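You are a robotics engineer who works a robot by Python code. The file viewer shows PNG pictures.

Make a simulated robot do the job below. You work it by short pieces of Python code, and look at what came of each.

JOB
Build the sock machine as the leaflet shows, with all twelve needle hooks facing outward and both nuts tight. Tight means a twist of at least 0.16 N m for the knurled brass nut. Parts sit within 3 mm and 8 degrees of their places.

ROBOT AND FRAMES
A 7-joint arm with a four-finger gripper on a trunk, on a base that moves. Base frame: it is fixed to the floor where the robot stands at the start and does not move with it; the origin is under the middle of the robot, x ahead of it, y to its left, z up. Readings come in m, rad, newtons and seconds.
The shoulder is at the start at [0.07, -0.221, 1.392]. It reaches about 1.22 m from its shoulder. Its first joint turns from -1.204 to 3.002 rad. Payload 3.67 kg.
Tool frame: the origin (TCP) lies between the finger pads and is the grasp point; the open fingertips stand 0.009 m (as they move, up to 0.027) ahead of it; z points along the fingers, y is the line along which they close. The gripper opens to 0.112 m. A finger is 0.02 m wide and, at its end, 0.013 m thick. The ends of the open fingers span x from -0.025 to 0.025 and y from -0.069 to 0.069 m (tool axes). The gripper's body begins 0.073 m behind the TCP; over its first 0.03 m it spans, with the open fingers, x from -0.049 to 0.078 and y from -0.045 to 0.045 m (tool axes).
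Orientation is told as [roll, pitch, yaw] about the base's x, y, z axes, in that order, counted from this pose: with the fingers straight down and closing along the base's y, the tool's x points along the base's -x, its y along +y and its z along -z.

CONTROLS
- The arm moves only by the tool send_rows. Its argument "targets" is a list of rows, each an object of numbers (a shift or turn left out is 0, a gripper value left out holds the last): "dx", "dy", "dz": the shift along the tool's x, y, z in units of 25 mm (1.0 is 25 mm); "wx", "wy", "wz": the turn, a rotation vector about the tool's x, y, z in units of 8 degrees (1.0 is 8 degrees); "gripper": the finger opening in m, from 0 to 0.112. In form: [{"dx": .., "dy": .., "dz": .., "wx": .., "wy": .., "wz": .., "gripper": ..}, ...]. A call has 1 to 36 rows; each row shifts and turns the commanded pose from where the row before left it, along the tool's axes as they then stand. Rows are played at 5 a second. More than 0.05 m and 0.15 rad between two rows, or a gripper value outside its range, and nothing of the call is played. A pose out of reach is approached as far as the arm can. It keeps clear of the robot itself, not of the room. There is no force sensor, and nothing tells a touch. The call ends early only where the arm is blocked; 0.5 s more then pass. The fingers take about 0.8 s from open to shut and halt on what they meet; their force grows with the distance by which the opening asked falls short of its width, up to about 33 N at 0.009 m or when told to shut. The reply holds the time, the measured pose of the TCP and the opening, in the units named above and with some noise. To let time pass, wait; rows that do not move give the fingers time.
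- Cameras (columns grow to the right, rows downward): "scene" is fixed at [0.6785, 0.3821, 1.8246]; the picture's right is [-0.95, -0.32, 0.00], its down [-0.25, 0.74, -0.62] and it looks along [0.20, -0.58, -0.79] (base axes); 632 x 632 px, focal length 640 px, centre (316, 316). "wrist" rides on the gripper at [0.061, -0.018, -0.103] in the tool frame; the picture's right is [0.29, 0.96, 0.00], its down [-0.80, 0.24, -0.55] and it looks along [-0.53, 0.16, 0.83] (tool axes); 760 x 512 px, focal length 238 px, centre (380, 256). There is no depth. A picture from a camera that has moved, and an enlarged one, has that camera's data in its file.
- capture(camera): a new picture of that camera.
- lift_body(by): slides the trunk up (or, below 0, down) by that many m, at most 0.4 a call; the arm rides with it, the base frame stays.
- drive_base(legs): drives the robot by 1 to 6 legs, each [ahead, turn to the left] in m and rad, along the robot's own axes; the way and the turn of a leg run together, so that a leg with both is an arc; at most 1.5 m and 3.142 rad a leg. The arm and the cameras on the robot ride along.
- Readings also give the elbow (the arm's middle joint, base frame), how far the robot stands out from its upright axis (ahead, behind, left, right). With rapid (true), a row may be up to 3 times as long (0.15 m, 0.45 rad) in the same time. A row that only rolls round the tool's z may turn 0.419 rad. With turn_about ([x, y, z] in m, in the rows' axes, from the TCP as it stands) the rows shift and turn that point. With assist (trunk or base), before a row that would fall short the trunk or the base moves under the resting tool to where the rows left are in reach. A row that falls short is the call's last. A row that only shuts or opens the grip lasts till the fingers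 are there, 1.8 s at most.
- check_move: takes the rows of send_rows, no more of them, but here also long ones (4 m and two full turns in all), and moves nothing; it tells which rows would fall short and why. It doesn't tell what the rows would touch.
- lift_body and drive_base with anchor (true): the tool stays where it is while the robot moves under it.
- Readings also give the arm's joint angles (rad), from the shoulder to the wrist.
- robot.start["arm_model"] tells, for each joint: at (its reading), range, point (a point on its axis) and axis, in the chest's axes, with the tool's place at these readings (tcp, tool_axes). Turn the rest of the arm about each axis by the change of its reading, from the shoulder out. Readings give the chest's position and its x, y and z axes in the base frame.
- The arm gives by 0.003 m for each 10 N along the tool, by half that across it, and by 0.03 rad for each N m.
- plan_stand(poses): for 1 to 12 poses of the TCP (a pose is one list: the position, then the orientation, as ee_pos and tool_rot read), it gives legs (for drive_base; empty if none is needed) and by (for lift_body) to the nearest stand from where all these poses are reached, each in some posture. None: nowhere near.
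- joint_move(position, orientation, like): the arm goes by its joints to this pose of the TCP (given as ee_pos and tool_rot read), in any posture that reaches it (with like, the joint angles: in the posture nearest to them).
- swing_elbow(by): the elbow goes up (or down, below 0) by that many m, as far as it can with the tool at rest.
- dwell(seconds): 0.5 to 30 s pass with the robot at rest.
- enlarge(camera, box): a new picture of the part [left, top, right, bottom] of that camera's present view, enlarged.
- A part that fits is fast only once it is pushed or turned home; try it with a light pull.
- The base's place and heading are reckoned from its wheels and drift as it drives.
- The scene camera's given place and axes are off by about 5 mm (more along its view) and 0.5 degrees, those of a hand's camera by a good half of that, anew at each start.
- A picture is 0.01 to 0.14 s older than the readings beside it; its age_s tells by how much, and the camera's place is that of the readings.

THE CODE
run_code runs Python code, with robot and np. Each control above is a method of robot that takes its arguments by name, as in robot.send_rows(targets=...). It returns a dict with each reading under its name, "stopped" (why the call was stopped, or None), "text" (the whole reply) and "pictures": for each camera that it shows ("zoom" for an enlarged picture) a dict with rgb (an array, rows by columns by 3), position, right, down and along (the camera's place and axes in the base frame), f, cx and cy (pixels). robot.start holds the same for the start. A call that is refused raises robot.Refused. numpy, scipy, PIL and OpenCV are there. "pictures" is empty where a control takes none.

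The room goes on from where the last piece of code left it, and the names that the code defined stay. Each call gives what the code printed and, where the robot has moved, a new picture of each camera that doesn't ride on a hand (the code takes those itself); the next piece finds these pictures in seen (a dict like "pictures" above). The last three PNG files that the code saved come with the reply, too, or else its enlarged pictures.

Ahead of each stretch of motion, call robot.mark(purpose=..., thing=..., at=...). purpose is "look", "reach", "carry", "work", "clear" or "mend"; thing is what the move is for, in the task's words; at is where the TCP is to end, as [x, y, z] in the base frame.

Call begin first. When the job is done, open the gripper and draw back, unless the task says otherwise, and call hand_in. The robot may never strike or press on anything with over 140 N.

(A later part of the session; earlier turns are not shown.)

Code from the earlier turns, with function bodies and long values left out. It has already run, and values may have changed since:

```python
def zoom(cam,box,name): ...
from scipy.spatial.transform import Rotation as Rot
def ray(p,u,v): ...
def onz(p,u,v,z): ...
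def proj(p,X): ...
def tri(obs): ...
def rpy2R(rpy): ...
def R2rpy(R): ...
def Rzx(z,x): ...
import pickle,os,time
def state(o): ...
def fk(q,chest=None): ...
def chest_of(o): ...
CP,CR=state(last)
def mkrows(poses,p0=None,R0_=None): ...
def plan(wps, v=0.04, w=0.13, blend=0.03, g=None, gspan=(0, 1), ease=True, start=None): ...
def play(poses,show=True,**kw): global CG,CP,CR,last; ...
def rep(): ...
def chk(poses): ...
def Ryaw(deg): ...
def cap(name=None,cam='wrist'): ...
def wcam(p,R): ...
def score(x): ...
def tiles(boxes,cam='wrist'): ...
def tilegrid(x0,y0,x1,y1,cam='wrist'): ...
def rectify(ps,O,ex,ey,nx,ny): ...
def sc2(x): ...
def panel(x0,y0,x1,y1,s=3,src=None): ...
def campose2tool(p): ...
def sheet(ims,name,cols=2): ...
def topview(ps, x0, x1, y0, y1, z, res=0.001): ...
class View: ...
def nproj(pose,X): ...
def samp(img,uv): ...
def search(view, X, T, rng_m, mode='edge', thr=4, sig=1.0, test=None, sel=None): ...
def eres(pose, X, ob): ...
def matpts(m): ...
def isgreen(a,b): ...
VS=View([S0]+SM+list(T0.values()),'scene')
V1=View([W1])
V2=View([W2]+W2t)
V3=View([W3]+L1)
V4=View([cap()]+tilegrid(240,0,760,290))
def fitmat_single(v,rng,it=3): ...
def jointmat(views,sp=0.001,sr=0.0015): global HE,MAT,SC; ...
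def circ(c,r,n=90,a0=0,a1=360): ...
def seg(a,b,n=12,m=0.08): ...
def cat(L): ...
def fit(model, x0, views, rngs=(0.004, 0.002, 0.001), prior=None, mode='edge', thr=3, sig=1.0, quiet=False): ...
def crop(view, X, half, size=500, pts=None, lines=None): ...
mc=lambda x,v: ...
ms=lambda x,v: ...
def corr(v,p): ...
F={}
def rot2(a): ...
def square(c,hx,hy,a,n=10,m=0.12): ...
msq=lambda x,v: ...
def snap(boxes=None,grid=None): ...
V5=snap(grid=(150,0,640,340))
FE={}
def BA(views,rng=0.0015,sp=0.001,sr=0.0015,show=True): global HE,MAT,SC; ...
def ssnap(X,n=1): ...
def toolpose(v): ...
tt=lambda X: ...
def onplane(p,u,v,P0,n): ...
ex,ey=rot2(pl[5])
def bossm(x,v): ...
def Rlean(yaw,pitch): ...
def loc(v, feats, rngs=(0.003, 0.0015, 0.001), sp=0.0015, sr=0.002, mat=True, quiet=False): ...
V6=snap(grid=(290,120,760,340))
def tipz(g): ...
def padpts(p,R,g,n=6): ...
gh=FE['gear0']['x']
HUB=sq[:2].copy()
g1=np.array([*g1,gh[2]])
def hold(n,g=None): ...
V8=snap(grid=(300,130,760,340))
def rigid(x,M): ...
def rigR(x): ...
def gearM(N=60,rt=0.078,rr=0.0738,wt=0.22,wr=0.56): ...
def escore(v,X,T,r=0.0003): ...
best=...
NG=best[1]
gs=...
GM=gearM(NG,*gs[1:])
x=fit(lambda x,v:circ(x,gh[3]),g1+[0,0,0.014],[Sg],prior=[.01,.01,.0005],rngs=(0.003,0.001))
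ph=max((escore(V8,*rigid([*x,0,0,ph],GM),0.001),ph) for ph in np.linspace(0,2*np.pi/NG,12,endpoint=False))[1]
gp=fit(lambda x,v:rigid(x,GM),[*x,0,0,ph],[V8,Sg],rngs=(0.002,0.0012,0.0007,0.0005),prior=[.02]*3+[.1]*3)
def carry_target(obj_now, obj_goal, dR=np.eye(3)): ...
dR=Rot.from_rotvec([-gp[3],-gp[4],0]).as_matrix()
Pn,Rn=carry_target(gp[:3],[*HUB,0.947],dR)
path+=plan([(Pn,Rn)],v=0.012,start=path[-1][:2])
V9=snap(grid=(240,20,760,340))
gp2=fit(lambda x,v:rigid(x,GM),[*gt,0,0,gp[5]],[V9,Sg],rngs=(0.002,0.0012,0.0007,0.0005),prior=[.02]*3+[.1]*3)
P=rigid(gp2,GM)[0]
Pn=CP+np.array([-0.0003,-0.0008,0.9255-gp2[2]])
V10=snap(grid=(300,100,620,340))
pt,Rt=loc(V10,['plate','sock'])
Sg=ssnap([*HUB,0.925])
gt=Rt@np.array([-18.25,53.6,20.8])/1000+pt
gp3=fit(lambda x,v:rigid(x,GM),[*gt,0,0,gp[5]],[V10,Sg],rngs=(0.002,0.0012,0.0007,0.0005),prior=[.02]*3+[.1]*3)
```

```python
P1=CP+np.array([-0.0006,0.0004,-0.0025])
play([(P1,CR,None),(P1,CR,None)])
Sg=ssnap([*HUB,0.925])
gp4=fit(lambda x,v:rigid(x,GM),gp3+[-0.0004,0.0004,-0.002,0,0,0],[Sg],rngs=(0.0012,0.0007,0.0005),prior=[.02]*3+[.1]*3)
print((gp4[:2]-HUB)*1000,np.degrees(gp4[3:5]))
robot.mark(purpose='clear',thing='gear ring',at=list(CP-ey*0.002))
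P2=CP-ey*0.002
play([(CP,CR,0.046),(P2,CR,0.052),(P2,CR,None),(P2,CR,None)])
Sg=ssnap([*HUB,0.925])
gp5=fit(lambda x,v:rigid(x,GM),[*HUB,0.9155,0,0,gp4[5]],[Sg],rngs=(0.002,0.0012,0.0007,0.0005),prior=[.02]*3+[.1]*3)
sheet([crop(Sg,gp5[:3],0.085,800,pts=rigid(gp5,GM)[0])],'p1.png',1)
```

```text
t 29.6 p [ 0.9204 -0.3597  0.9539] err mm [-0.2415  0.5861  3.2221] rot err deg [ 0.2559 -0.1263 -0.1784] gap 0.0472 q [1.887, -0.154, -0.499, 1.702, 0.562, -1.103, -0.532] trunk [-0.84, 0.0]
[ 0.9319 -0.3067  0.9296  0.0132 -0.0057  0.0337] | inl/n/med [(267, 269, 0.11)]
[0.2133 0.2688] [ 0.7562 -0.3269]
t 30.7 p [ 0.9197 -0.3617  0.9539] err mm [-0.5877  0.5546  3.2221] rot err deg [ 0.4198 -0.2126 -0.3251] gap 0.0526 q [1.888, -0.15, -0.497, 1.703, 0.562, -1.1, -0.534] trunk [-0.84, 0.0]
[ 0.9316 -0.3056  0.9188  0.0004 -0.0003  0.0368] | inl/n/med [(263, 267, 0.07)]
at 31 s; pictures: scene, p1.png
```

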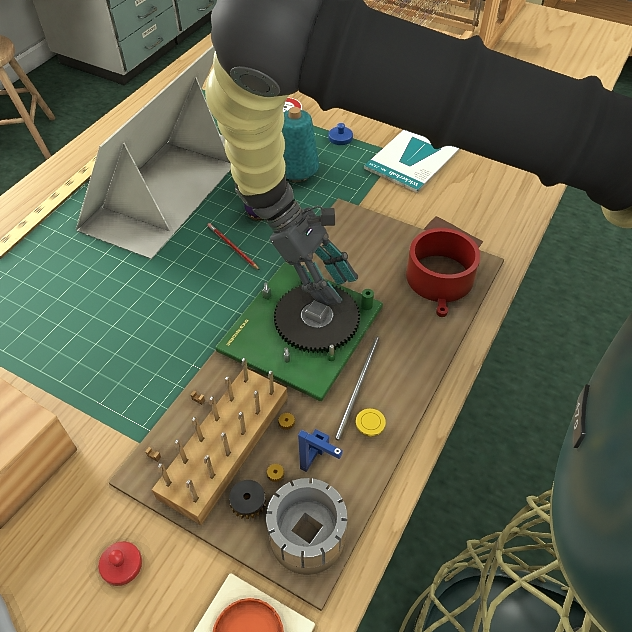

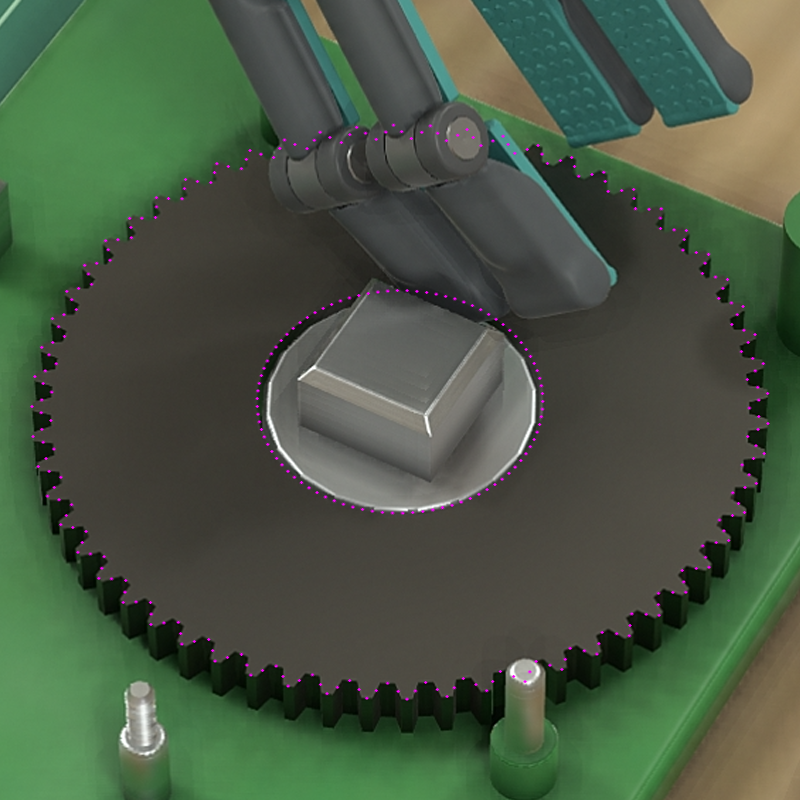

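```python
V11=snap(grid=(300,100,620,340));pt,Rt=loc(V11,['plate','sock'])
gp5=fit(lambda x,v:rigid(x,GM),[HUB[0]+0.0005,HUB[1]-0.0005,0.916,0,0,gp4[5]],[Sg,V11],rngs=(0.0012,0.0007,0.0005),prior=[.02]*3+[.1]*3)
FE['gear']=dict(x=gp5.copy(),m=lambda x:rigid(x,(GM[0][:240],GM[1][:240])),views=[])
def cylM(ri=0.042,ro=0.0558,rs=0.0478,w=0.002):
    L=[circ([0,0,0],ri,72)]
    for k in range(12):
        a=np.radians(30*k);e,t=rot2(a)
        for s in (1,-1): L.append(seg(e*rs+s*t*w,e*ro+s*t*w,4,0.2))
        L.append(seg(e*rs-t*w,e*rs+t*w,1,0.5))
        L.append(circ([0,0,0],ro,4,30*k+6,30*k+30))
    return cat(L)
Sc=ssnap([0.8176,0.0662,0.93])
ph=max((escore(Sc,*rigid([0.8176,0.0662,0.957,0,0,ph],cylM()),0.0006),ph) for ph in np.radians(np.arange(-30,0,1.0)))[1]
cx=fit(lambda x,v:rigid([x[0],x[1],0.957,0,0,x[2]],cylM(*x[3:])),[0.8176,0.0662,ph,0.042,0.0558,0.0478,0.002],[Sc],rngs=(0.002,0.001,0.0006),prior=[.02,.02,.1,.01,.01,.01,.01])
print(np.degrees(cx[2]))
hs=fit(lambda x,v:square([cx[0],cx[1],x[0]],x[1],x[1],x[2]),[0.91,0.0165,cx[2]],[Sc],rngs=(0.004,0.002,0.001),prior=[.02,.02,.2]);print(np.degrees(hs[2]))
sheet([crop(Sc,[cx[0],cx[1],0.93],0.075,800,pts=np.concatenate([rigid([cx[0],cx[1],0.957,0,0,cx[2]],cylM(*cx[3:]))[0],square([cx[0],cx[1],hs[0]],hs[1],hs[1],hs[2])[0],circ([cx[0],cx[1],0.887],cx[4],60)[0]]))],'p1.png',1)
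```

```text
loc d [ 0.057  -1.4398  1.4754  0.4645  0.1114 -1.1836] [('plate', 19, 26), ('sock', 57, 58)] mat 25 0.22
tool [ 0.9215 -0.3625  0.9538] minus cmd mm [ 1.2178 -0.2146  3.0819] rot deg [ 0.3362 -0.2096 -0.3402]
[ 0.9321 -0.3069  0.917  -0.0015 -0.0003  0.0359] | inl/n/med [(261, 270, 0.25), (187, 204, 0.12)]
[ 0.8175  0.0671 -0.2899  0.0421  0.0558  0.0481  0.002 ] | inl/n/med [(228, 228, 0.1)]
-16.607924810722547
[ 0.9119  0.0167 -0.2905] | inl/n/med [(40, 40, 0.09)]
-16.647248667440586
at 31 s; pictures: p1.png
```

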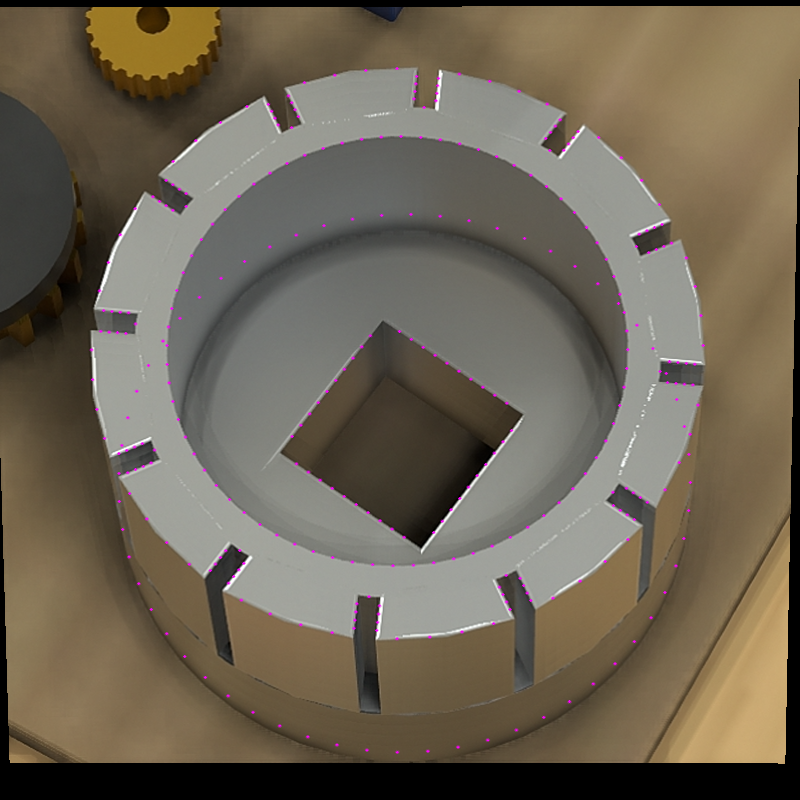

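```python
CYA=cx[2];e_c,t_c=rot2(CYA)
Pc=np.array([cx[0],cx[1],1.003])-e_c*0.0447;RC=Ryaw(np.degrees(CYA)+90)
robot.mark(purpose='clear',thing='gear ring',at=list(CP+[0,0,0.04]))
p1=plan([(CP+[0,-0.001,0.03],CR)],v=0.012);p1=p1[:-1]
path=p1+plan([(CP+[0,0,0.06],CR),([0.88,-0.17,1.10],Rlean(30,12)),(Pc+[0,-0.02,0.08],Rlean(68,0)),(Pc,RC)],blend=0.05,g=0.042,gspan=(0.3,1),start=p1[-1][:2])
chk(path)
k=int(np.argmin([abs(a[0][1]+0.15) for a in path]))+1
robot.mark(purpose='reach',thing='needle cylinder',at=list(Pc-[0,0,0.042]))
play(path[:k]);V12=snap(grid=(170,0,760,340));loc(V12,['plate','sock','gear','sq'])
play(path[k:]);V13=snap(grid=(170,40,620,340))
sheet([V12.raw[0],V13.raw[0]],'p1.png')
```

```text
20 every row is in reach
t 33.9 p [ 0.8752 -0.1611  1.0966] err mm [0.2724 2.2721 1.4966] rot err deg [-0.0186  0.5019 -0.0406] gap 0.042 q [2.478, -0.258, 0.037, 2.227, 0.255, -0.447, -0.6] trunk [-0.84, 0.0]
loc d [-0.3528 -1.5865 -0.2515  1.1264 -1.743  -1.5222] [('plate', 47, 54), ('sock', 50, 51), ('gear', 228, 229), ('sq', 36, 40)] mat 552 0.22
tool [ 0.8755 -0.1633  1.0959] minus cmd mm [0.5471 0.0296 0.8272] rot deg [-0.0032  0.4448 -0.0789]
t 40.0 p [0.7761 0.08   1.0041] err mm [1.4342 0.1548 1.1   ] rot err deg [-0.0879 -0.0932 -0.2826] gap 0.042 q [2.082, -0.047, 0.737, 2.262, -1.644, -0.609, 0.834] trunk [-0.84, 0.0]
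at 40 s; pictures: scene, p1.png
```

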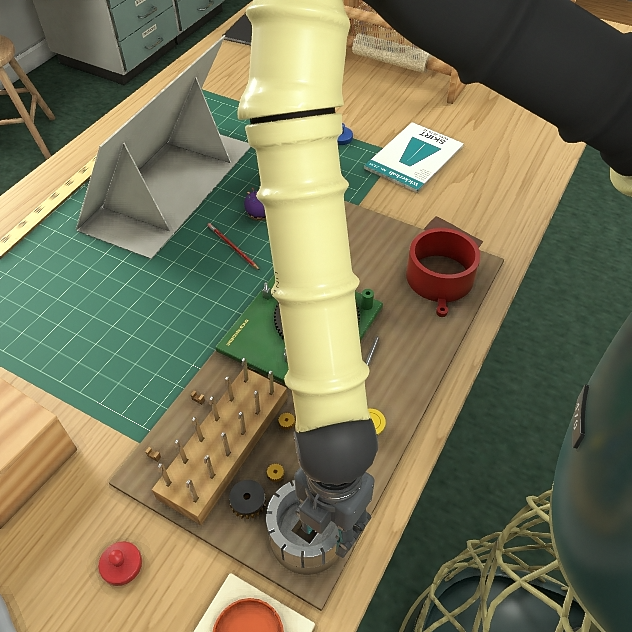

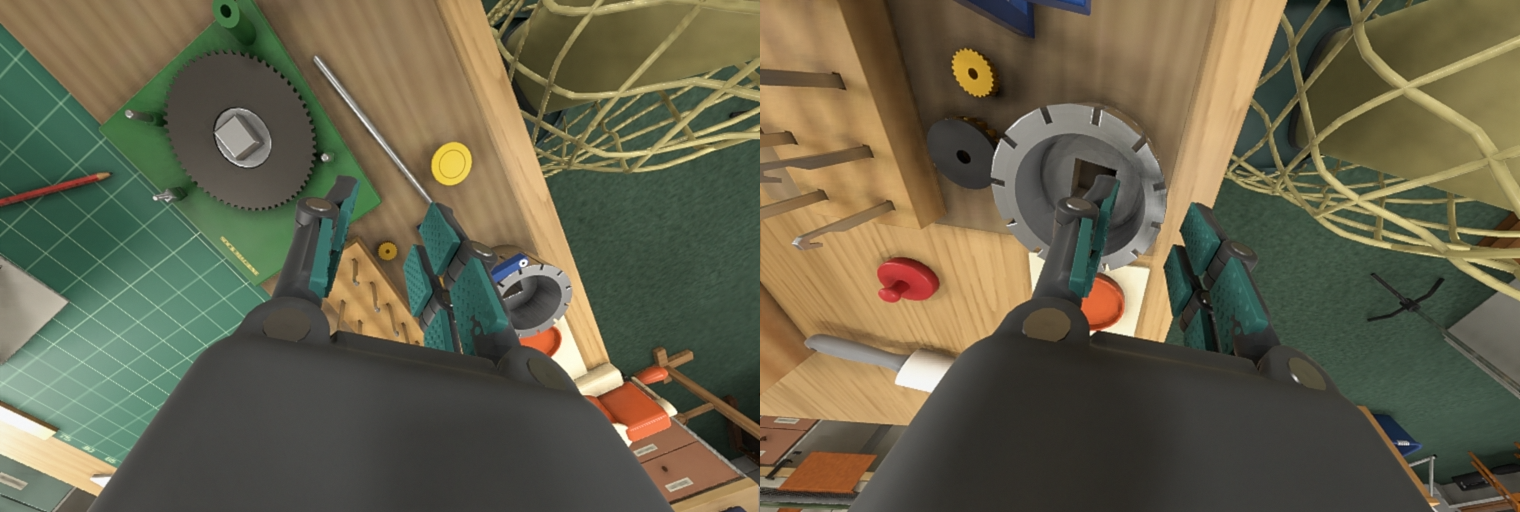

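```python
V13.add(tilegrid(0,0,200,270))
vs=VS.pics()[0];v13=V13.pics()[0]
n2,e=tri([(vs,275.3,470.5),(v13,213,73)]);print(n2,e)
pn,e=tri([(vs,247,496),(v13,204,157)]);print(pn,e)
n1,e=tri([(vs,286.5,419.5),(V12.pics()[0],388,252)]);print(n1,e)
n2=fit(mc,[*n2,0.0033],[VS,V13],rngs=(0.0015,0.001));n1=fit(mc,[*n1,0.0033],[VS,V12,V2],rngs=(0.0015,0.001))
pn=fit(lambda x,v:cat([circ(x[:3],x[3],40),circ(x[:3],x[4],60)]),[*pn,0.005,0.026],[VS,V13],rngs=(0.002,0.001))
cy=fit(lambda x,v:rigid([*x[:3],0,0,x[3]],cylM(*x[4:])),[cx[0],cx[1],0.959,*cx[2:]],[VS,V13],rngs=(0.003,0.0015,0.0008),prior=[.02,.02,.02,.1,.01,.01,.01,.01])
FE['cyl0']=dict(x=cy,m=lambda x:rigid([*x[:3],0,0,x[3]],cylM(*x[4:])),views=[VS,V13,V12])
FE['nut1']=dict(x=n1,m=lambda x:circ(x[:3],x[3],24),views=[VS,V12,V2,V9,V10])
FE['nut2']=dict(x=n2,m=lambda x:circ(x[:3],x[3],24),views=[VS,V13,V2,V9])
FE['pin0']=dict(x=pn,m=lambda x:cat([circ(x[:3],x[3],24),circ(x[:3],x[4],48)]),views=[VS,V13,V9])
FE['gear']['views']=[V11,V12]
for n in ('plate','sock'): FE[n]['views']+=[V8,V9,V10,V11,V12]
FE['sq']['views']+=[V12]
VW=[V1,V2,V3,V4,V5,V6,V8,V9,V10,V11,V12,V13]
t=time.time();BA(VW,0.001);print(time.time()-t)
```

```text
[ 0.8943 -0.0028  0.9046] [0.0013, 0.0013]
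[0.9184 0.0508 0.9102] [0.0008, 0.0008]
[ 0.9111 -0.0941  0.9021] [0.0, 0.0]
[ 0.8947 -0.0028  0.9035  0.0033] | inl/n/med [(90, 90, 0.04), (7, 48, 4.89)]
[ 0.9112 -0.0944  0.9007  0.0033] | inl/n/med [(90, 90, 0.1), (90, 90, 0.12), (90, 90, 0.61)]
[0.9179 0.0512 0.9102 0.0054 0.026 ] | inl/n/med [(19, 74, 2.88), (84, 90, 0.15)]
[ 0.8172  0.0678  0.959  -0.2898  0.042   0.0558  0.048   0.002 ] | inl/n/med [(228, 228, 0.11), (16, 52, 2.95)]
MAT [ 1.0494 -0.5237  0.8785 -0.1734  0.0459  0.0469] [0.4512 0.4289 1.0317] 
HE [-1.981  -0.9213 -3.8885  2.9019 -2.9626 -0.0647] [0.3895 0.4874 1.0085 0.5243 0.5218 0.9433] 
SC [11.1308 -1.405  -1.6067 -7.3682 -9.8958  3.3166]
335 0.4 [0. 0. 0. 0. 0. 0.]
273 0.11 [0.473  0.8486 0.1729 0.8747 0.9405 0.2723]
541 0.28 [ 0.0231  1.2311 -0.7577 -0.6599  0.4183  1.3397]
323 0.13 [ 0.2974  0.3351 -0.6877  1.1008 -0.1088  1.3225]
314 0.43 [-0.4288 -0.4239  0.2334  0.6249  0.4799  0.1576]
414 0.22 [-0.789   0.7084 -1.6429 -0.1605 -0.6507  0.6697]
79 0.55 [ 0.11   -0.9678  0.5999  0.1996 -0.1802 -0.4198]
101 0.33 [ 0.993   0.6492 -0.0546 -0.2316  2.0262  0.027 ]
31 0.27 [-0.7131 -0.41    0.4491 -0.628   0.8321 -1.3569]
24 0.26 [ 0.2712 -0.4204 -0.2234 -0.941  -0.3279 -1.1704]
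25 0.35 [ 0.1365 -0.8286  1.2301  0.9811 -0.1929  0.3681]
552 0.19 [-0.2074 -0.9423 -0.5513  1.0088 -1.5861 -0.5986]
0 - [-0.1215  0.1564  1.3116 -0.2672 -0.9387 -0.7909]
gear0 [ 0.935  -0.54    0.899   0.0303] [(52, 0.15), (57, 0.14), (41, 0.27), (45, 0.11)]
shell0 [ 0.7425 -0.4966  0.955   0.0565  0.0657] [(120, 0.09), (118, 0.15), (119, 0.12), (46, 0.28)]
sock [ 0.8543 -0.3652  0.94    0.0045  0.0109] [(59, 0.19), (53, 0.36), (60, 0.22), (60, 0.13), (57, 0.11), (60, 0.11), (59, 0.11), (51, 0.12)]
sq [ 0.9318 -0.3066  0.9345  0.0137 -0.1784] [(40, 0.24), (40, 0.21), (34, 0.46), (28, 0.6), (40, 0.42)]
plate [ 0.956  -0.2853  0.9034  0.107   0.1186 -0.178 ] [(74, 0.31), (72, 0.41), (35, 1.04), (29, 0.71), (29, 0.43), (19, 0.32), (21, 0.35), (26, 0.68), (54, 0.3)]
pins [ 0.9839 -0.3826  0.94    0.8795 -0.2324  0.94  ] []
gear [ 0.9322 -0.3065  0.9171 -0.001  -0.0009  0.0363] [(163, 0.11), (229, 0.1)]
cyl0 [ 0.8175  0.0683  0.9591 -0.2904  0.042   0.0557  0.048   0.002 ] [(228, 0.11), (52, 5.09), (53, 2.4)]
nut1 [ 0.9114 -0.0939  0.9009  0.0033] [(24, 0.15), (24, 0.25), (24, 0.44), (24, 0.12), (24, 0.49)]
nut2 [ 0.8951 -0.0024  0.9034  0.0033] [(24, 0.14), (10, 1.11), (8, 0.88), (4, 1.38)]
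pin0 [0.9191 0.0511 0.9105 0.0054 0.0262] [(49, 0.26), (61, 0.22), (9, 3.81)]
51.681225299835205
at 40 s; pictures: 353_zoom.png, 354_zoom.png, 355_zoom.png
```

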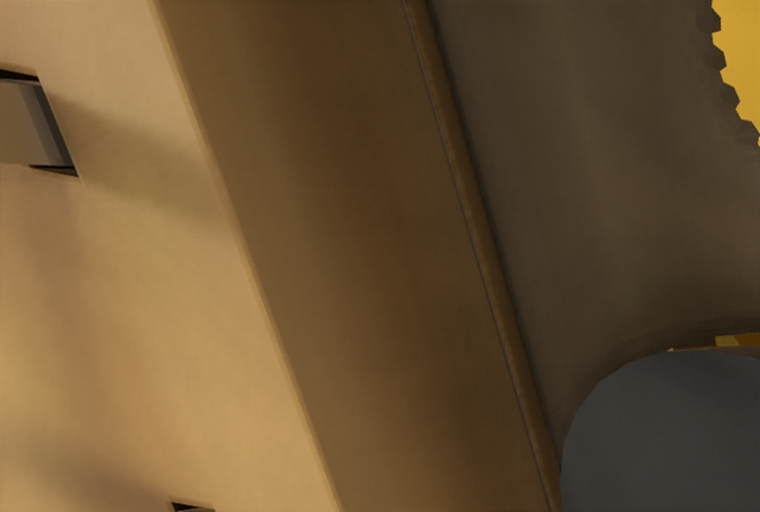

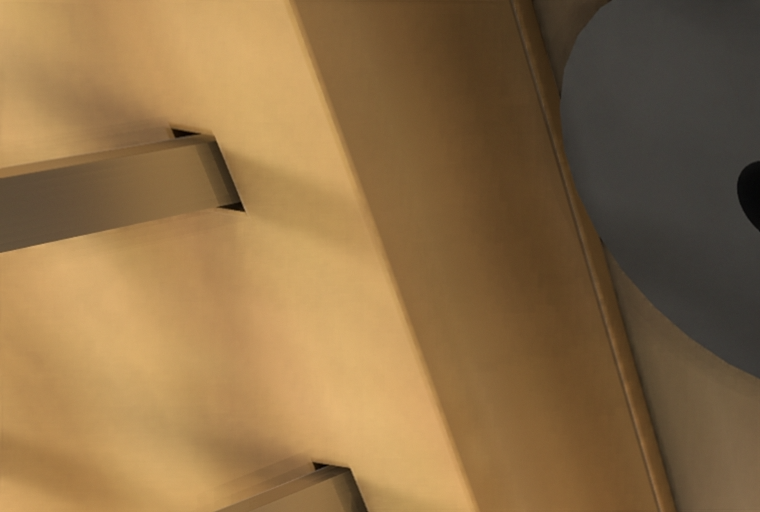

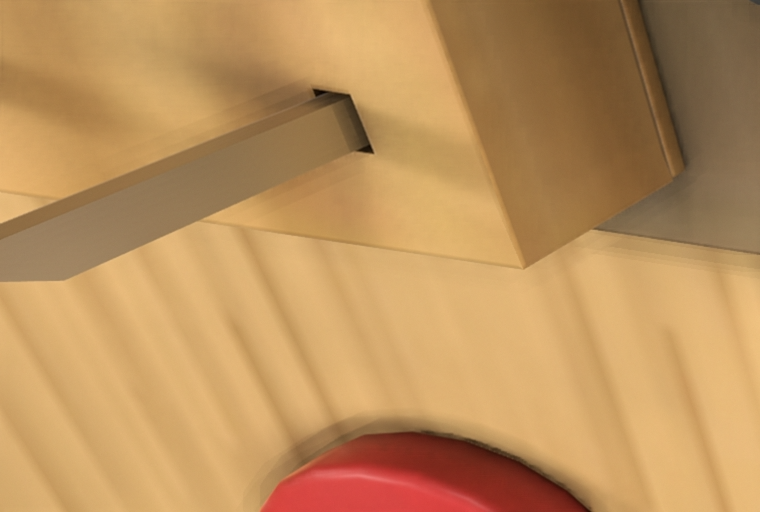

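```python
P=np.concatenate([FE[n]['m'](FE[n]['x'])[0] for n in ('cyl0','nut2','pin0')])
a=crop(V13,[0.86,0.04,0.93],0.09,800,pts=P);b=crop(V12,[0.82,0.06,0.95],0.07,800,pts=P)
sheet([a,b],'p1.png')
```

```text
at 40 s; pictures: p1.png
```

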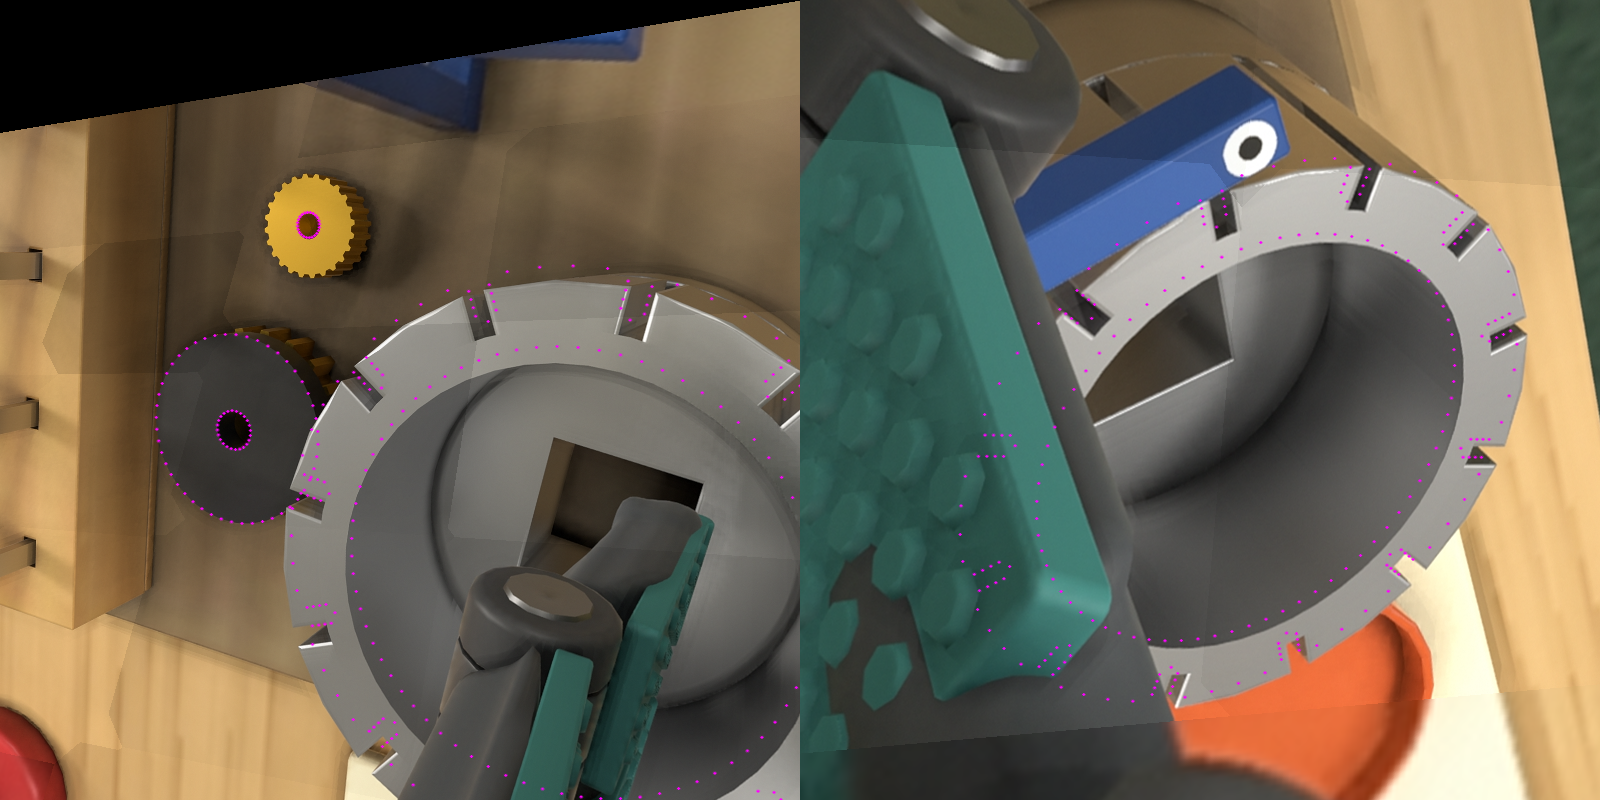

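```python
def along_scene(X,z):
    p=VS.pose()[0];X=np.array(X[:3]);return p+(X-p)*(z-p[2])/(X[2]-p[2])
c0=FE['cyl0']['x'].copy();c0[:3]=along_scene(c0,0.9625)
cy=fit(lambda x,v:FE['cyl0']['m'](x),c0,[VS,V12],rngs=(0.002,0.001,0.0008),prior=[.02,.02,.02,.1,.01,.01,.01,.01]);FE['cyl0']['x']=cy
FE['nut2']['x'][:3]=along_scene(FE['nut2']['x'],0.9009)
pt,Rt=loc(V13,['cyl0','nut2','pin0'],rngs=(0.003,0.002,0.001,0.001),sp=0.003,mat=False)
P=np.concatenate([FE[n]['m'](FE[n]['x'])[0] for n in ('cyl0','nut2','pin0')])
sheet([crop(V13,[0.86,0.04,0.93],0.09,800,pts=P)],'p1.png',1)
print(tt(cy[:3]))
```

```text
[ 0.8172  0.0691  0.9613 -0.2903  0.0418  0.0556  0.0479  0.002 ] | inl/n/med [(228, 228, 0.1), (154, 169, 0.19)]
loc d [ 0.366  -1.4877 -0.9776 -0.3543 -0.5202  1.0152] [('cyl0', 164, 203), ('nut2', 23, 24), ('pin0', 3, 17)] mat 0 
tool [0.7768 0.0779 1.0032] minus cmd mm [ 2.1584 -1.9132  0.2112] rot deg [-0.0984  0.0035 -0.0722]
[ -3.19   -41.1966  41.9064]
at 40 s; pictures: p1.png
```

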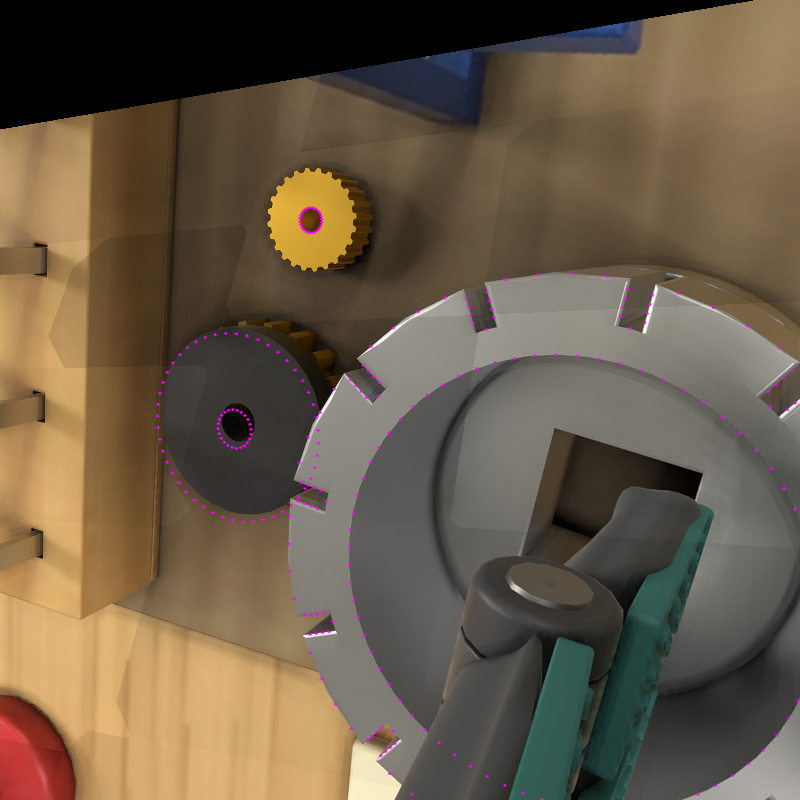

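```python
p0=FE['pin0']['x'].copy();p0[:3]=along_scene(p0,0.908)
FE['pin0']['x']=fit(lambda x,v:FE['pin0']['m'](x),p0,[VS,V13],rngs=(0.002,0.001,0.0008))
d=tt(cy[:3])/1000-np.array([-0.0012,-0.0442,0.001])
Pn=CP+Rt@d
path=plan([(CP+Rt@(d*[1,1,0.3]),CR),(Pn,CR)],v=0.015,blend=0.008)
play(path,show=False)
play(hold(1,0.03)+hold(1,0.02)+hold(3,0.005))
robot.mark(purpose='carry',thing='needle cylinder',at=[HUB[0]-0.044,HUB[1]+0.008,0.993])
play(plan([(CP+[0,0,0.03],CR)],v=0.012))
CM=cylM(*cy[4:])
V14=snap(grid=(170,40,520,340));pt,Rt=loc(V14,['nut2','pin0'],mat=False)
x0=np.array([*(pt+Rt@np.array([-0.0012,-0.0442,0.001])),0,0,cy[3]])
cp=fit(lambda x,v:rigid(x,CM),x0,[V14],rngs=(0.003,0.0015,0.0008,0.0005),prior=[.02]*3+[.1]*3)
print('tilt',np.degrees(cp[3:]),'in tool',tt(cp[:3]))
sheet([V14.raw[0],crop(V14,cp[:3],0.07,700,pts=rigid(cp,CM)[0])],'p1.png')
```

```text
[0.9201 0.0499 0.9072 0.0054 0.0264] | inl/n/med [(67, 70, 0.18), (58, 64, 0.23)]
t 42.9 p [0.774  0.0837 0.9624] err mm [1.6426 1.1568 0.311 ] rot err deg [-0.1976 -0.0602 -0.2825] gap 0.0217 q [2.005, -0.082, 0.7, 2.225, -1.747, -0.606, 0.915] trunk [-0.84, 0.0]
t 44.3 p [0.7729 0.0829 0.9925] err mm [0.5426 0.3568 0.411 ] rot err deg [ 0.23    0.7685 -0.1108] gap 0.0217 q [2.061, -0.058, 0.726, 2.251, -1.662, -0.595, 0.848] trunk [-0.84, 0.0]
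loc d [ 0.027  -1.7514 -1.3833 -0.5539  0.6513  1.272 ] [('nut2', 24, 24), ('pin0', 31, 34)] mat 0 
tool [0.7749 0.0811 0.9913] minus cmd mm [ 2.5367 -1.3977 -0.7822] rot deg [ 0.1671  0.7048 -0.137 ]
[ 0.8179  0.0692  0.9886  0.0128  0.0351 -0.2878] | inl/n/med [(171, 181, 0.24)]
tilt [  0.7358   2.01   -16.4875] in tool [ -0.9445 -44.6303   2.1634]
at 44 s; pictures: scene, p1.png
```

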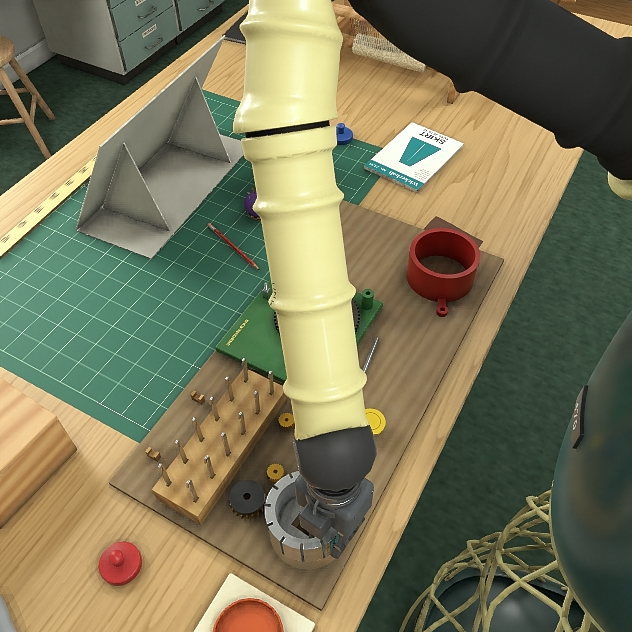

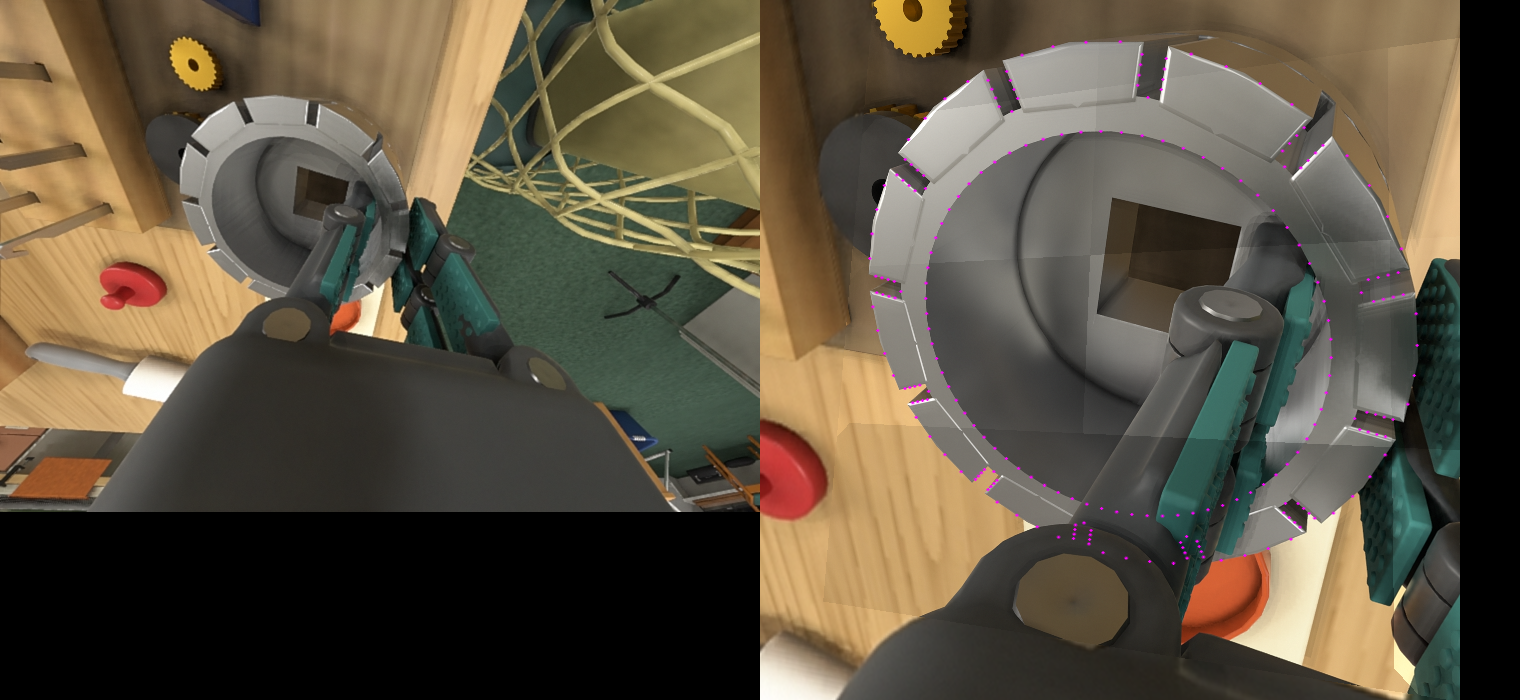

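```python
eye,e=tri([(VS.pics()[0],337.7,451.2),(V12.pics()[0],523,263)]);print('carrier eye',eye,e)
sq=FE['sq']['x'];pl=FE['plate']['x'];HUB=sq[:2].copy();YAW=pl[5];YP=np.degrees(YAW);ex,ey=rot2(YAW)
def inhand(x): return Rt.T@(x[:3]-pt),Rt.T@rigR(x)
CYH=inhand(cp)
dR=Rot.from_rotvec([0,0,YAW]).as_matrix()@rigR(cp).T
Pn,Rn=carry_target(cp[:3],[*HUB,1.015],dR)
zc=eye[2]+0.075+0.028
path=plan([([CP[0],CP[1],zc+0.005],CR),([Pn[0]-0.03,Pn[1]+0.13,zc+0.005],Rn),(Pn+[0,0,0.035],Rn)],v=0.03,blend=0.035)
path+=plan([(Pn,Rn)],v=0.012,start=path[-1][:2]);chk(path)
play(path)
V15=snap(grid=(100,0,640,340));pt,Rt=loc(V15,['plate','sock','gear'])
Sg=ssnap([*HUB,0.97])
x0=np.array([*(pt+Rt@CYH[0]),0,0,YAW])
cp=fit(lambda x,v:rigid(x,CM),x0,[V15,Sg],rngs=(0.003,0.0015,0.0008,0.0005),prior=[.02]*3+[.1]*3)
bot=cp[:3]+rigR(cp)@[0,0,-0.075]
print('tilt',np.degrees(cp[3:]),YP,'in tool',tt(cp[:3]),'bottom off',(bot[:2]-HUB)*1000,bot[2])
P=np.concatenate([rigid(cp,CM)[0],FE['sq']['m'](sq)[0]])
sheet([crop(V15,cp[:3],0.08,800,pts=P),crop(Sg,cp[:3]-[0,0,0.04],0.09,800,pts=P)],'p1.png')
```

```text
carrier eye [ 0.8021 -0.0201  0.9981] [0.0002, 0.0002]
23 every row is in reach
t 49.7 p [ 0.8842 -0.2986  1.018 ] err mm [-0.8317 -0.3123  1.2608] rot err deg [ 0.1164  0.2284 -0.1525] gap 0.0217 q [2.274, 0.716, 0.25, 2.274, -1.688, -0.642, -0.113] trunk [-0.84, 0.0]
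loc d [ 0.3668  0.1201 -0.8646 -1.8285  1.0128  0.0599] [('plate', 9, 33), ('sock', 56, 57), ('gear', 99, 112)] mat 369 0.34
tool [ 0.8858 -0.2983  1.0171] minus cmd mm [ 0.8075 -0.0138  0.3656] rot deg [ 0.0866  0.2892 -0.2118]
[ 0.9299 -0.3056  1.0164  0.0004 -0.0056 -0.1794] | inl/n/med [(185, 193, 0.35), (168, 169, 0.48)]
tilt [  0.0207  -0.3226 -10.2814] -10.198541638756854 in tool [ -0.8998 -44.6433   2.1715] bottom off [-1.4686  1.0293] 0.941364684166006
at 50 s; pictures: scene, p1.png
```

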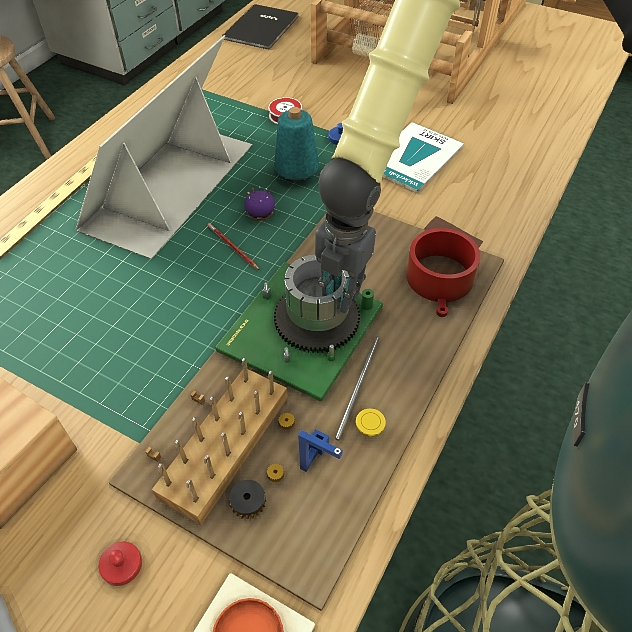

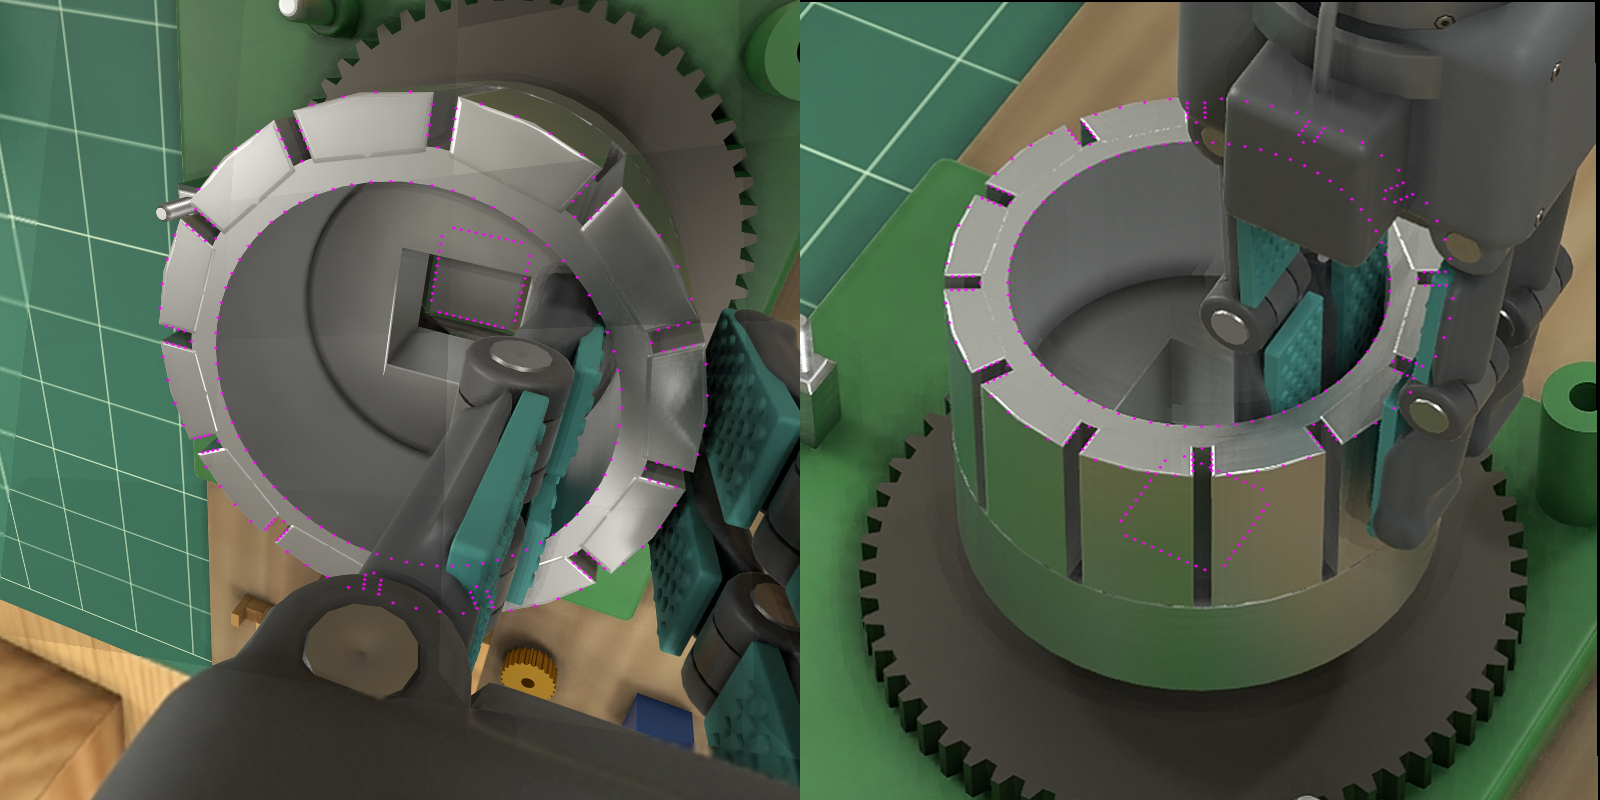

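```python
c=np.array([*(HUB-bot[:2]),0])
Pn=CP+c+[0,0,0.992-cp[2]]
play(plan([(CP+c+[0,0,-0.004],CR),(Pn,CR)],v=0.005,blend=0.002))
robot.mark(purpose='work',thing='needle cylinder',at=list(Pn-[0,0,0.005]))
Sg=ssnap([*HUB,0.955])
c2=fit(lambda x,v:rigid(x,CM),[*HUB,0.993,0,0,YAW],[Sg],rngs=(0.003,0.0015,0.0008,0.0005),prior=[.02]*3+[.1]*3)
play(plan([(Pn-[0,0,0.005],CR)],v=0.003)+[(Pn-[0,0,0.005],CR,None)])
V16=snap(grid=(100,0,640,340));pt,Rt=loc(V16,['plate','sock','gear'])
Sg=ssnap([*HUB,0.955])
cp=fit(lambda x,v:rigid(x,CM),[*HUB,0.992,0,0,YAW],[V16,Sg],rngs=(0.003,0.0015,0.0008,0.0005),prior=[.02]*3+[.1]*3)
print('tilt',np.degrees(cp[3:]),YP,'in tool',tt(cp[:3]))
sheet([crop(V16,cp[:3],0.08,800),crop(Sg,cp[:3]-[0,0,0.04],0.09,800,pts=rigid(cp,CM)[0])],'p1.png')
```

```text
t 51.2 p [ 0.8854 -0.2982  0.9934] err mm [-1.1003  1.117   1.0243] rot err deg [ 0.1625  0.1616 -0.2096] gap 0.0217 q [2.217, 0.71, 0.257, 2.251, -1.751, -0.625, -0.068] trunk [-0.84, 0.0]
[ 0.9315 -0.307   0.992   0.     -0.0078 -0.1782] | inl/n/med [(165, 166, 0.16)]
t 52.1 p [ 0.8869 -0.2984  0.993 ] err mm [0.3997 0.917  5.6243] rot err deg [-0.0629  0.2031 -0.2099] gap 0.0217 q [2.213, 0.705, 0.258, 2.25, -1.749, -0.625, -0.066] trunk [-0.84, 0.0]
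loc d [-0.4732 -0.985   0.365   0.3215  0.3337  0.1956] [('plate', 22, 49), ('sock', 56, 57), ('gear', 103, 112)] mat 330 0.33
tool [ 0.8878 -0.2987  0.9927] minus cmd mm [1.2904 0.6055 5.3734] rot deg [-0.0837  0.2122 -0.1671]
[ 0.9319 -0.306   0.9921 -0.0028 -0.0064 -0.1786] | inl/n/med [(185, 192, 0.3), (165, 166, 0.36)]
tilt [ -0.1596  -0.3667 -10.2309] -10.198541638756854 in tool [ -0.9063 -44.6524   2.203 ]
at 52 s; pictures: scene, p1.png
```

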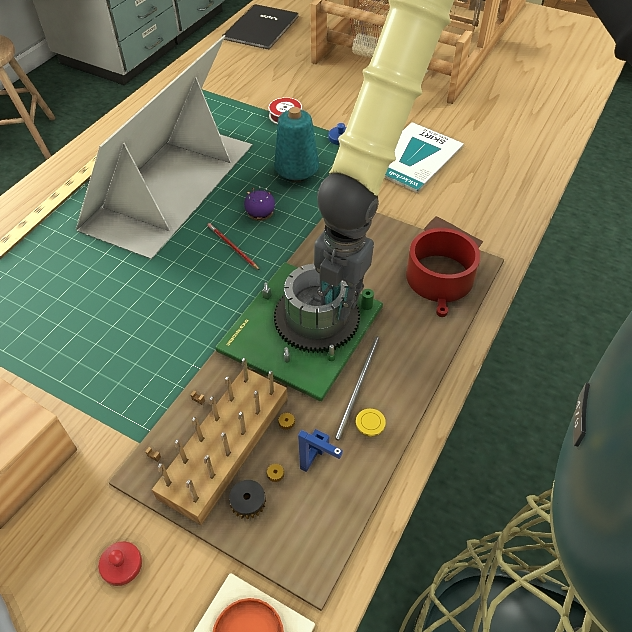

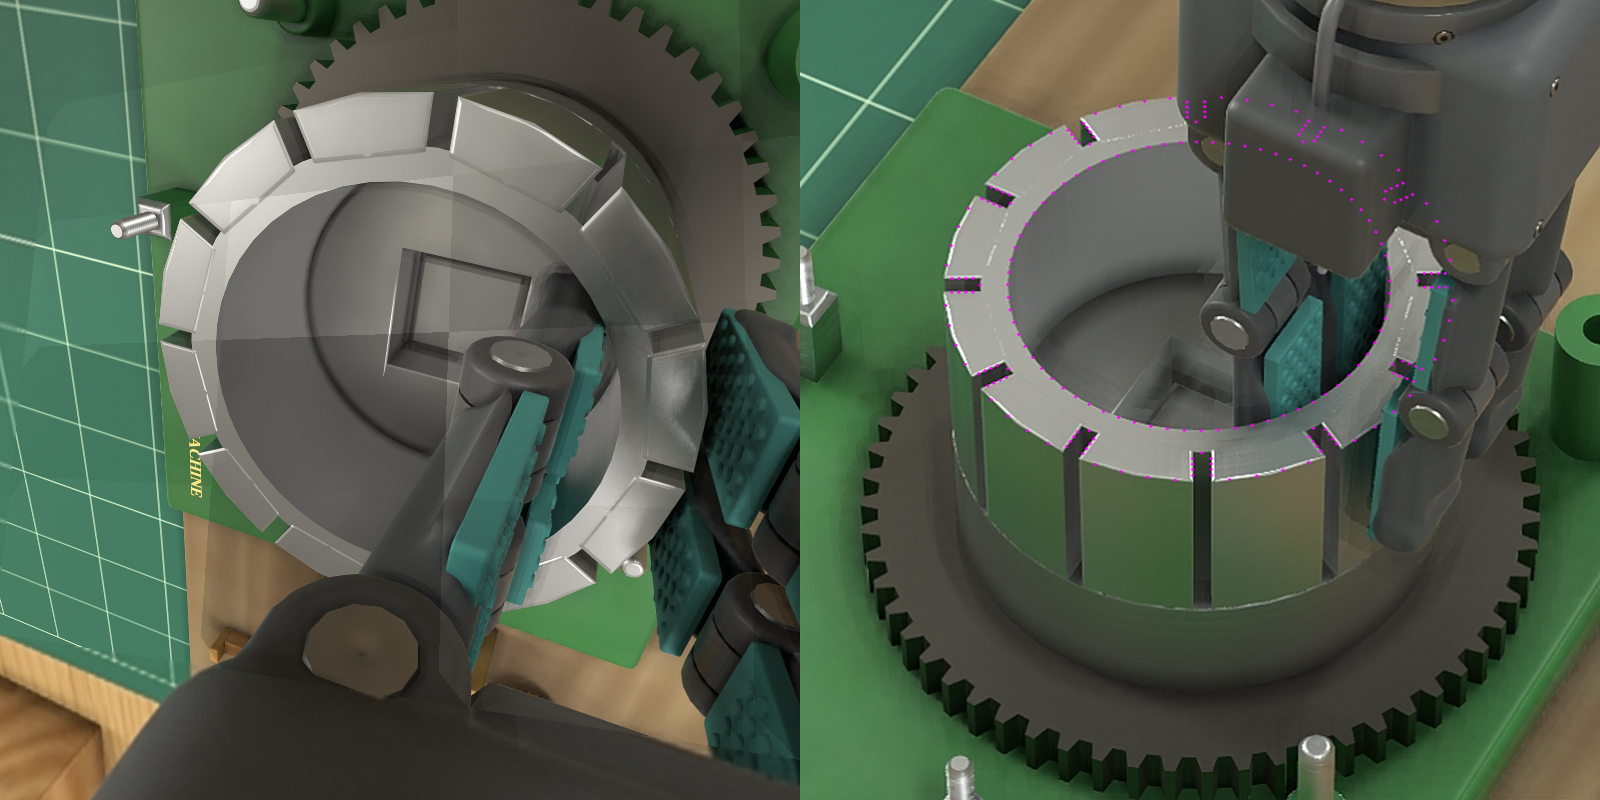

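```python
Pseat=Pn.copy()
play(plan([(Pseat+[0,0,0.0045],CR)],v=0.005)+[(Pseat+[0,0,0.0045],CR,None)])
Sg=ssnap([*HUB,0.955])
c3=fit(lambda x,v:rigid([x[0],HUB[1],x[1],x[2],x[3],x[4]],CM),[HUB[0],0.994,0,0,YAW],[Sg],rngs=(0.003,0.0015,0.0008,0.0005),prior=[.02]*2+[.1]*3)
```

```text
t 53.1 p [ 0.8861 -0.2981  0.9963] err mm [-0.4003  1.217  -0.5757] rot err deg [ 0.0499  0.1823 -0.267 ] gap 0.0217 q [2.225, 0.707, 0.255, 2.255, -1.74, -0.625, -0.07] trunk [-0.84, 0.0]
[ 0.9318  0.9951 -0.0028 -0.0081 -0.1787] | inl/n/med [(166, 166, 0.16)]
at 53 s; pictures: scene, 435_zoom.png
```

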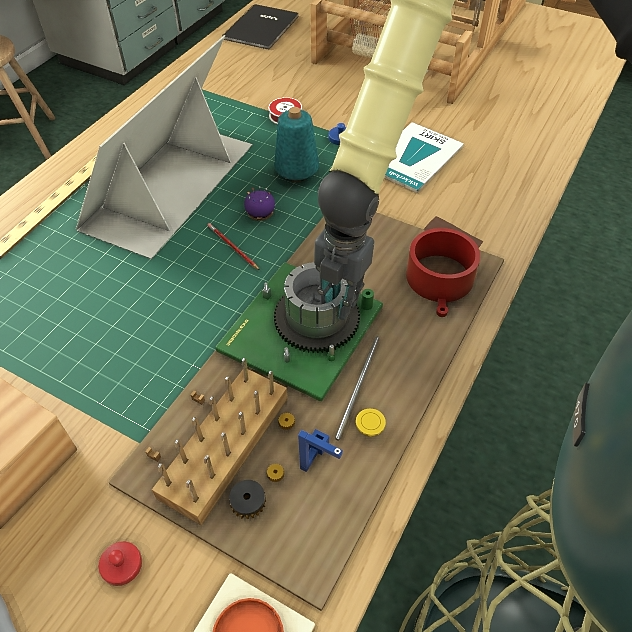

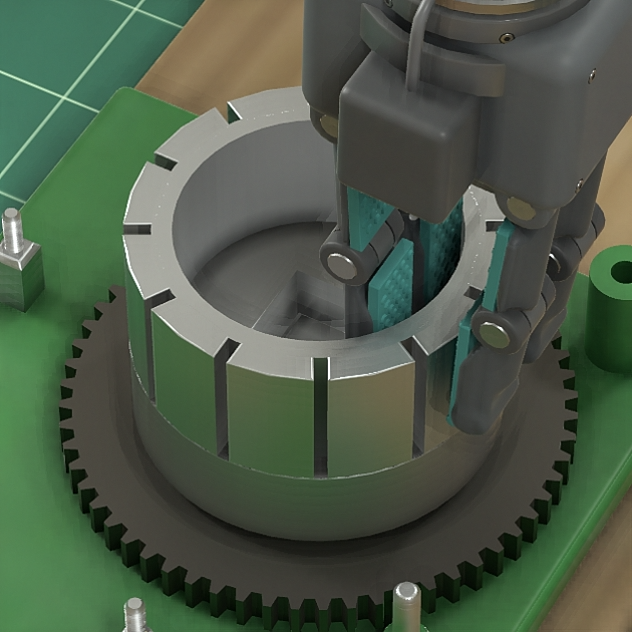

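```python
play(plan([(Pseat-[0,0,0.011],CR)],v=0.005)+[(Pseat-[0,0,0.011],CR,None)]*2)
Sg=ssnap([*HUB,0.955])
c3=fit(lambda x,v:rigid([x[0],HUB[1],x[1],x[2],x[3],x[4]],CM),[HUB[0],0.992,0,0,YAW],[Sg],rngs=(0.003,0.0015,0.0008,0.0005),prior=[.02]*2+[.1]*3)
play(plan([(Pseat+[0,0,0.004],CR)],v=0.005)+[(Pseat+[0,0,0.004],CR,None)])
Sg=ssnap([*HUB,0.955])
c3=fit(lambda x,v:rigid([x[0],HUB[1],x[1],x[2],x[3],x[4]],CM),[HUB[0],0.993,0,0,YAW],[Sg],rngs=(0.003,0.0015,0.0008,0.0005),prior=[.02]*2+[.1]*3)
```

```text
t 54.6 p [ 0.8863 -0.2987  0.9931] err mm [-0.2003  0.617  11.7243] rot err deg [ 0.0498  0.1824 -0.2098] gap 0.0217 q [2.213, 0.705, 0.257, 2.248, -1.745, -0.621, -0.07] trunk [-0.84, 0.0]
[ 0.9319  0.9909 -0.0025 -0.0038 -0.1777] | inl/n/med [(167, 168, 0.16)]
t 56.1 p [ 0.8862 -0.2986  0.9975] err mm [-0.3003  0.717   1.1243] rot err deg [ 0.1625  0.1616 -0.2096] gap 0.0217 q [2.227, 0.707, 0.253, 2.255, -1.74, -0.623, -0.073] trunk [-0.84, 0.0]
[ 0.9317  0.9962  0.0001 -0.0041 -0.1781] | inl/n/med [(166, 166, 0.16)]
at 56 s; pictures: scene, 438_zoom.png, 440_zoom.png
```

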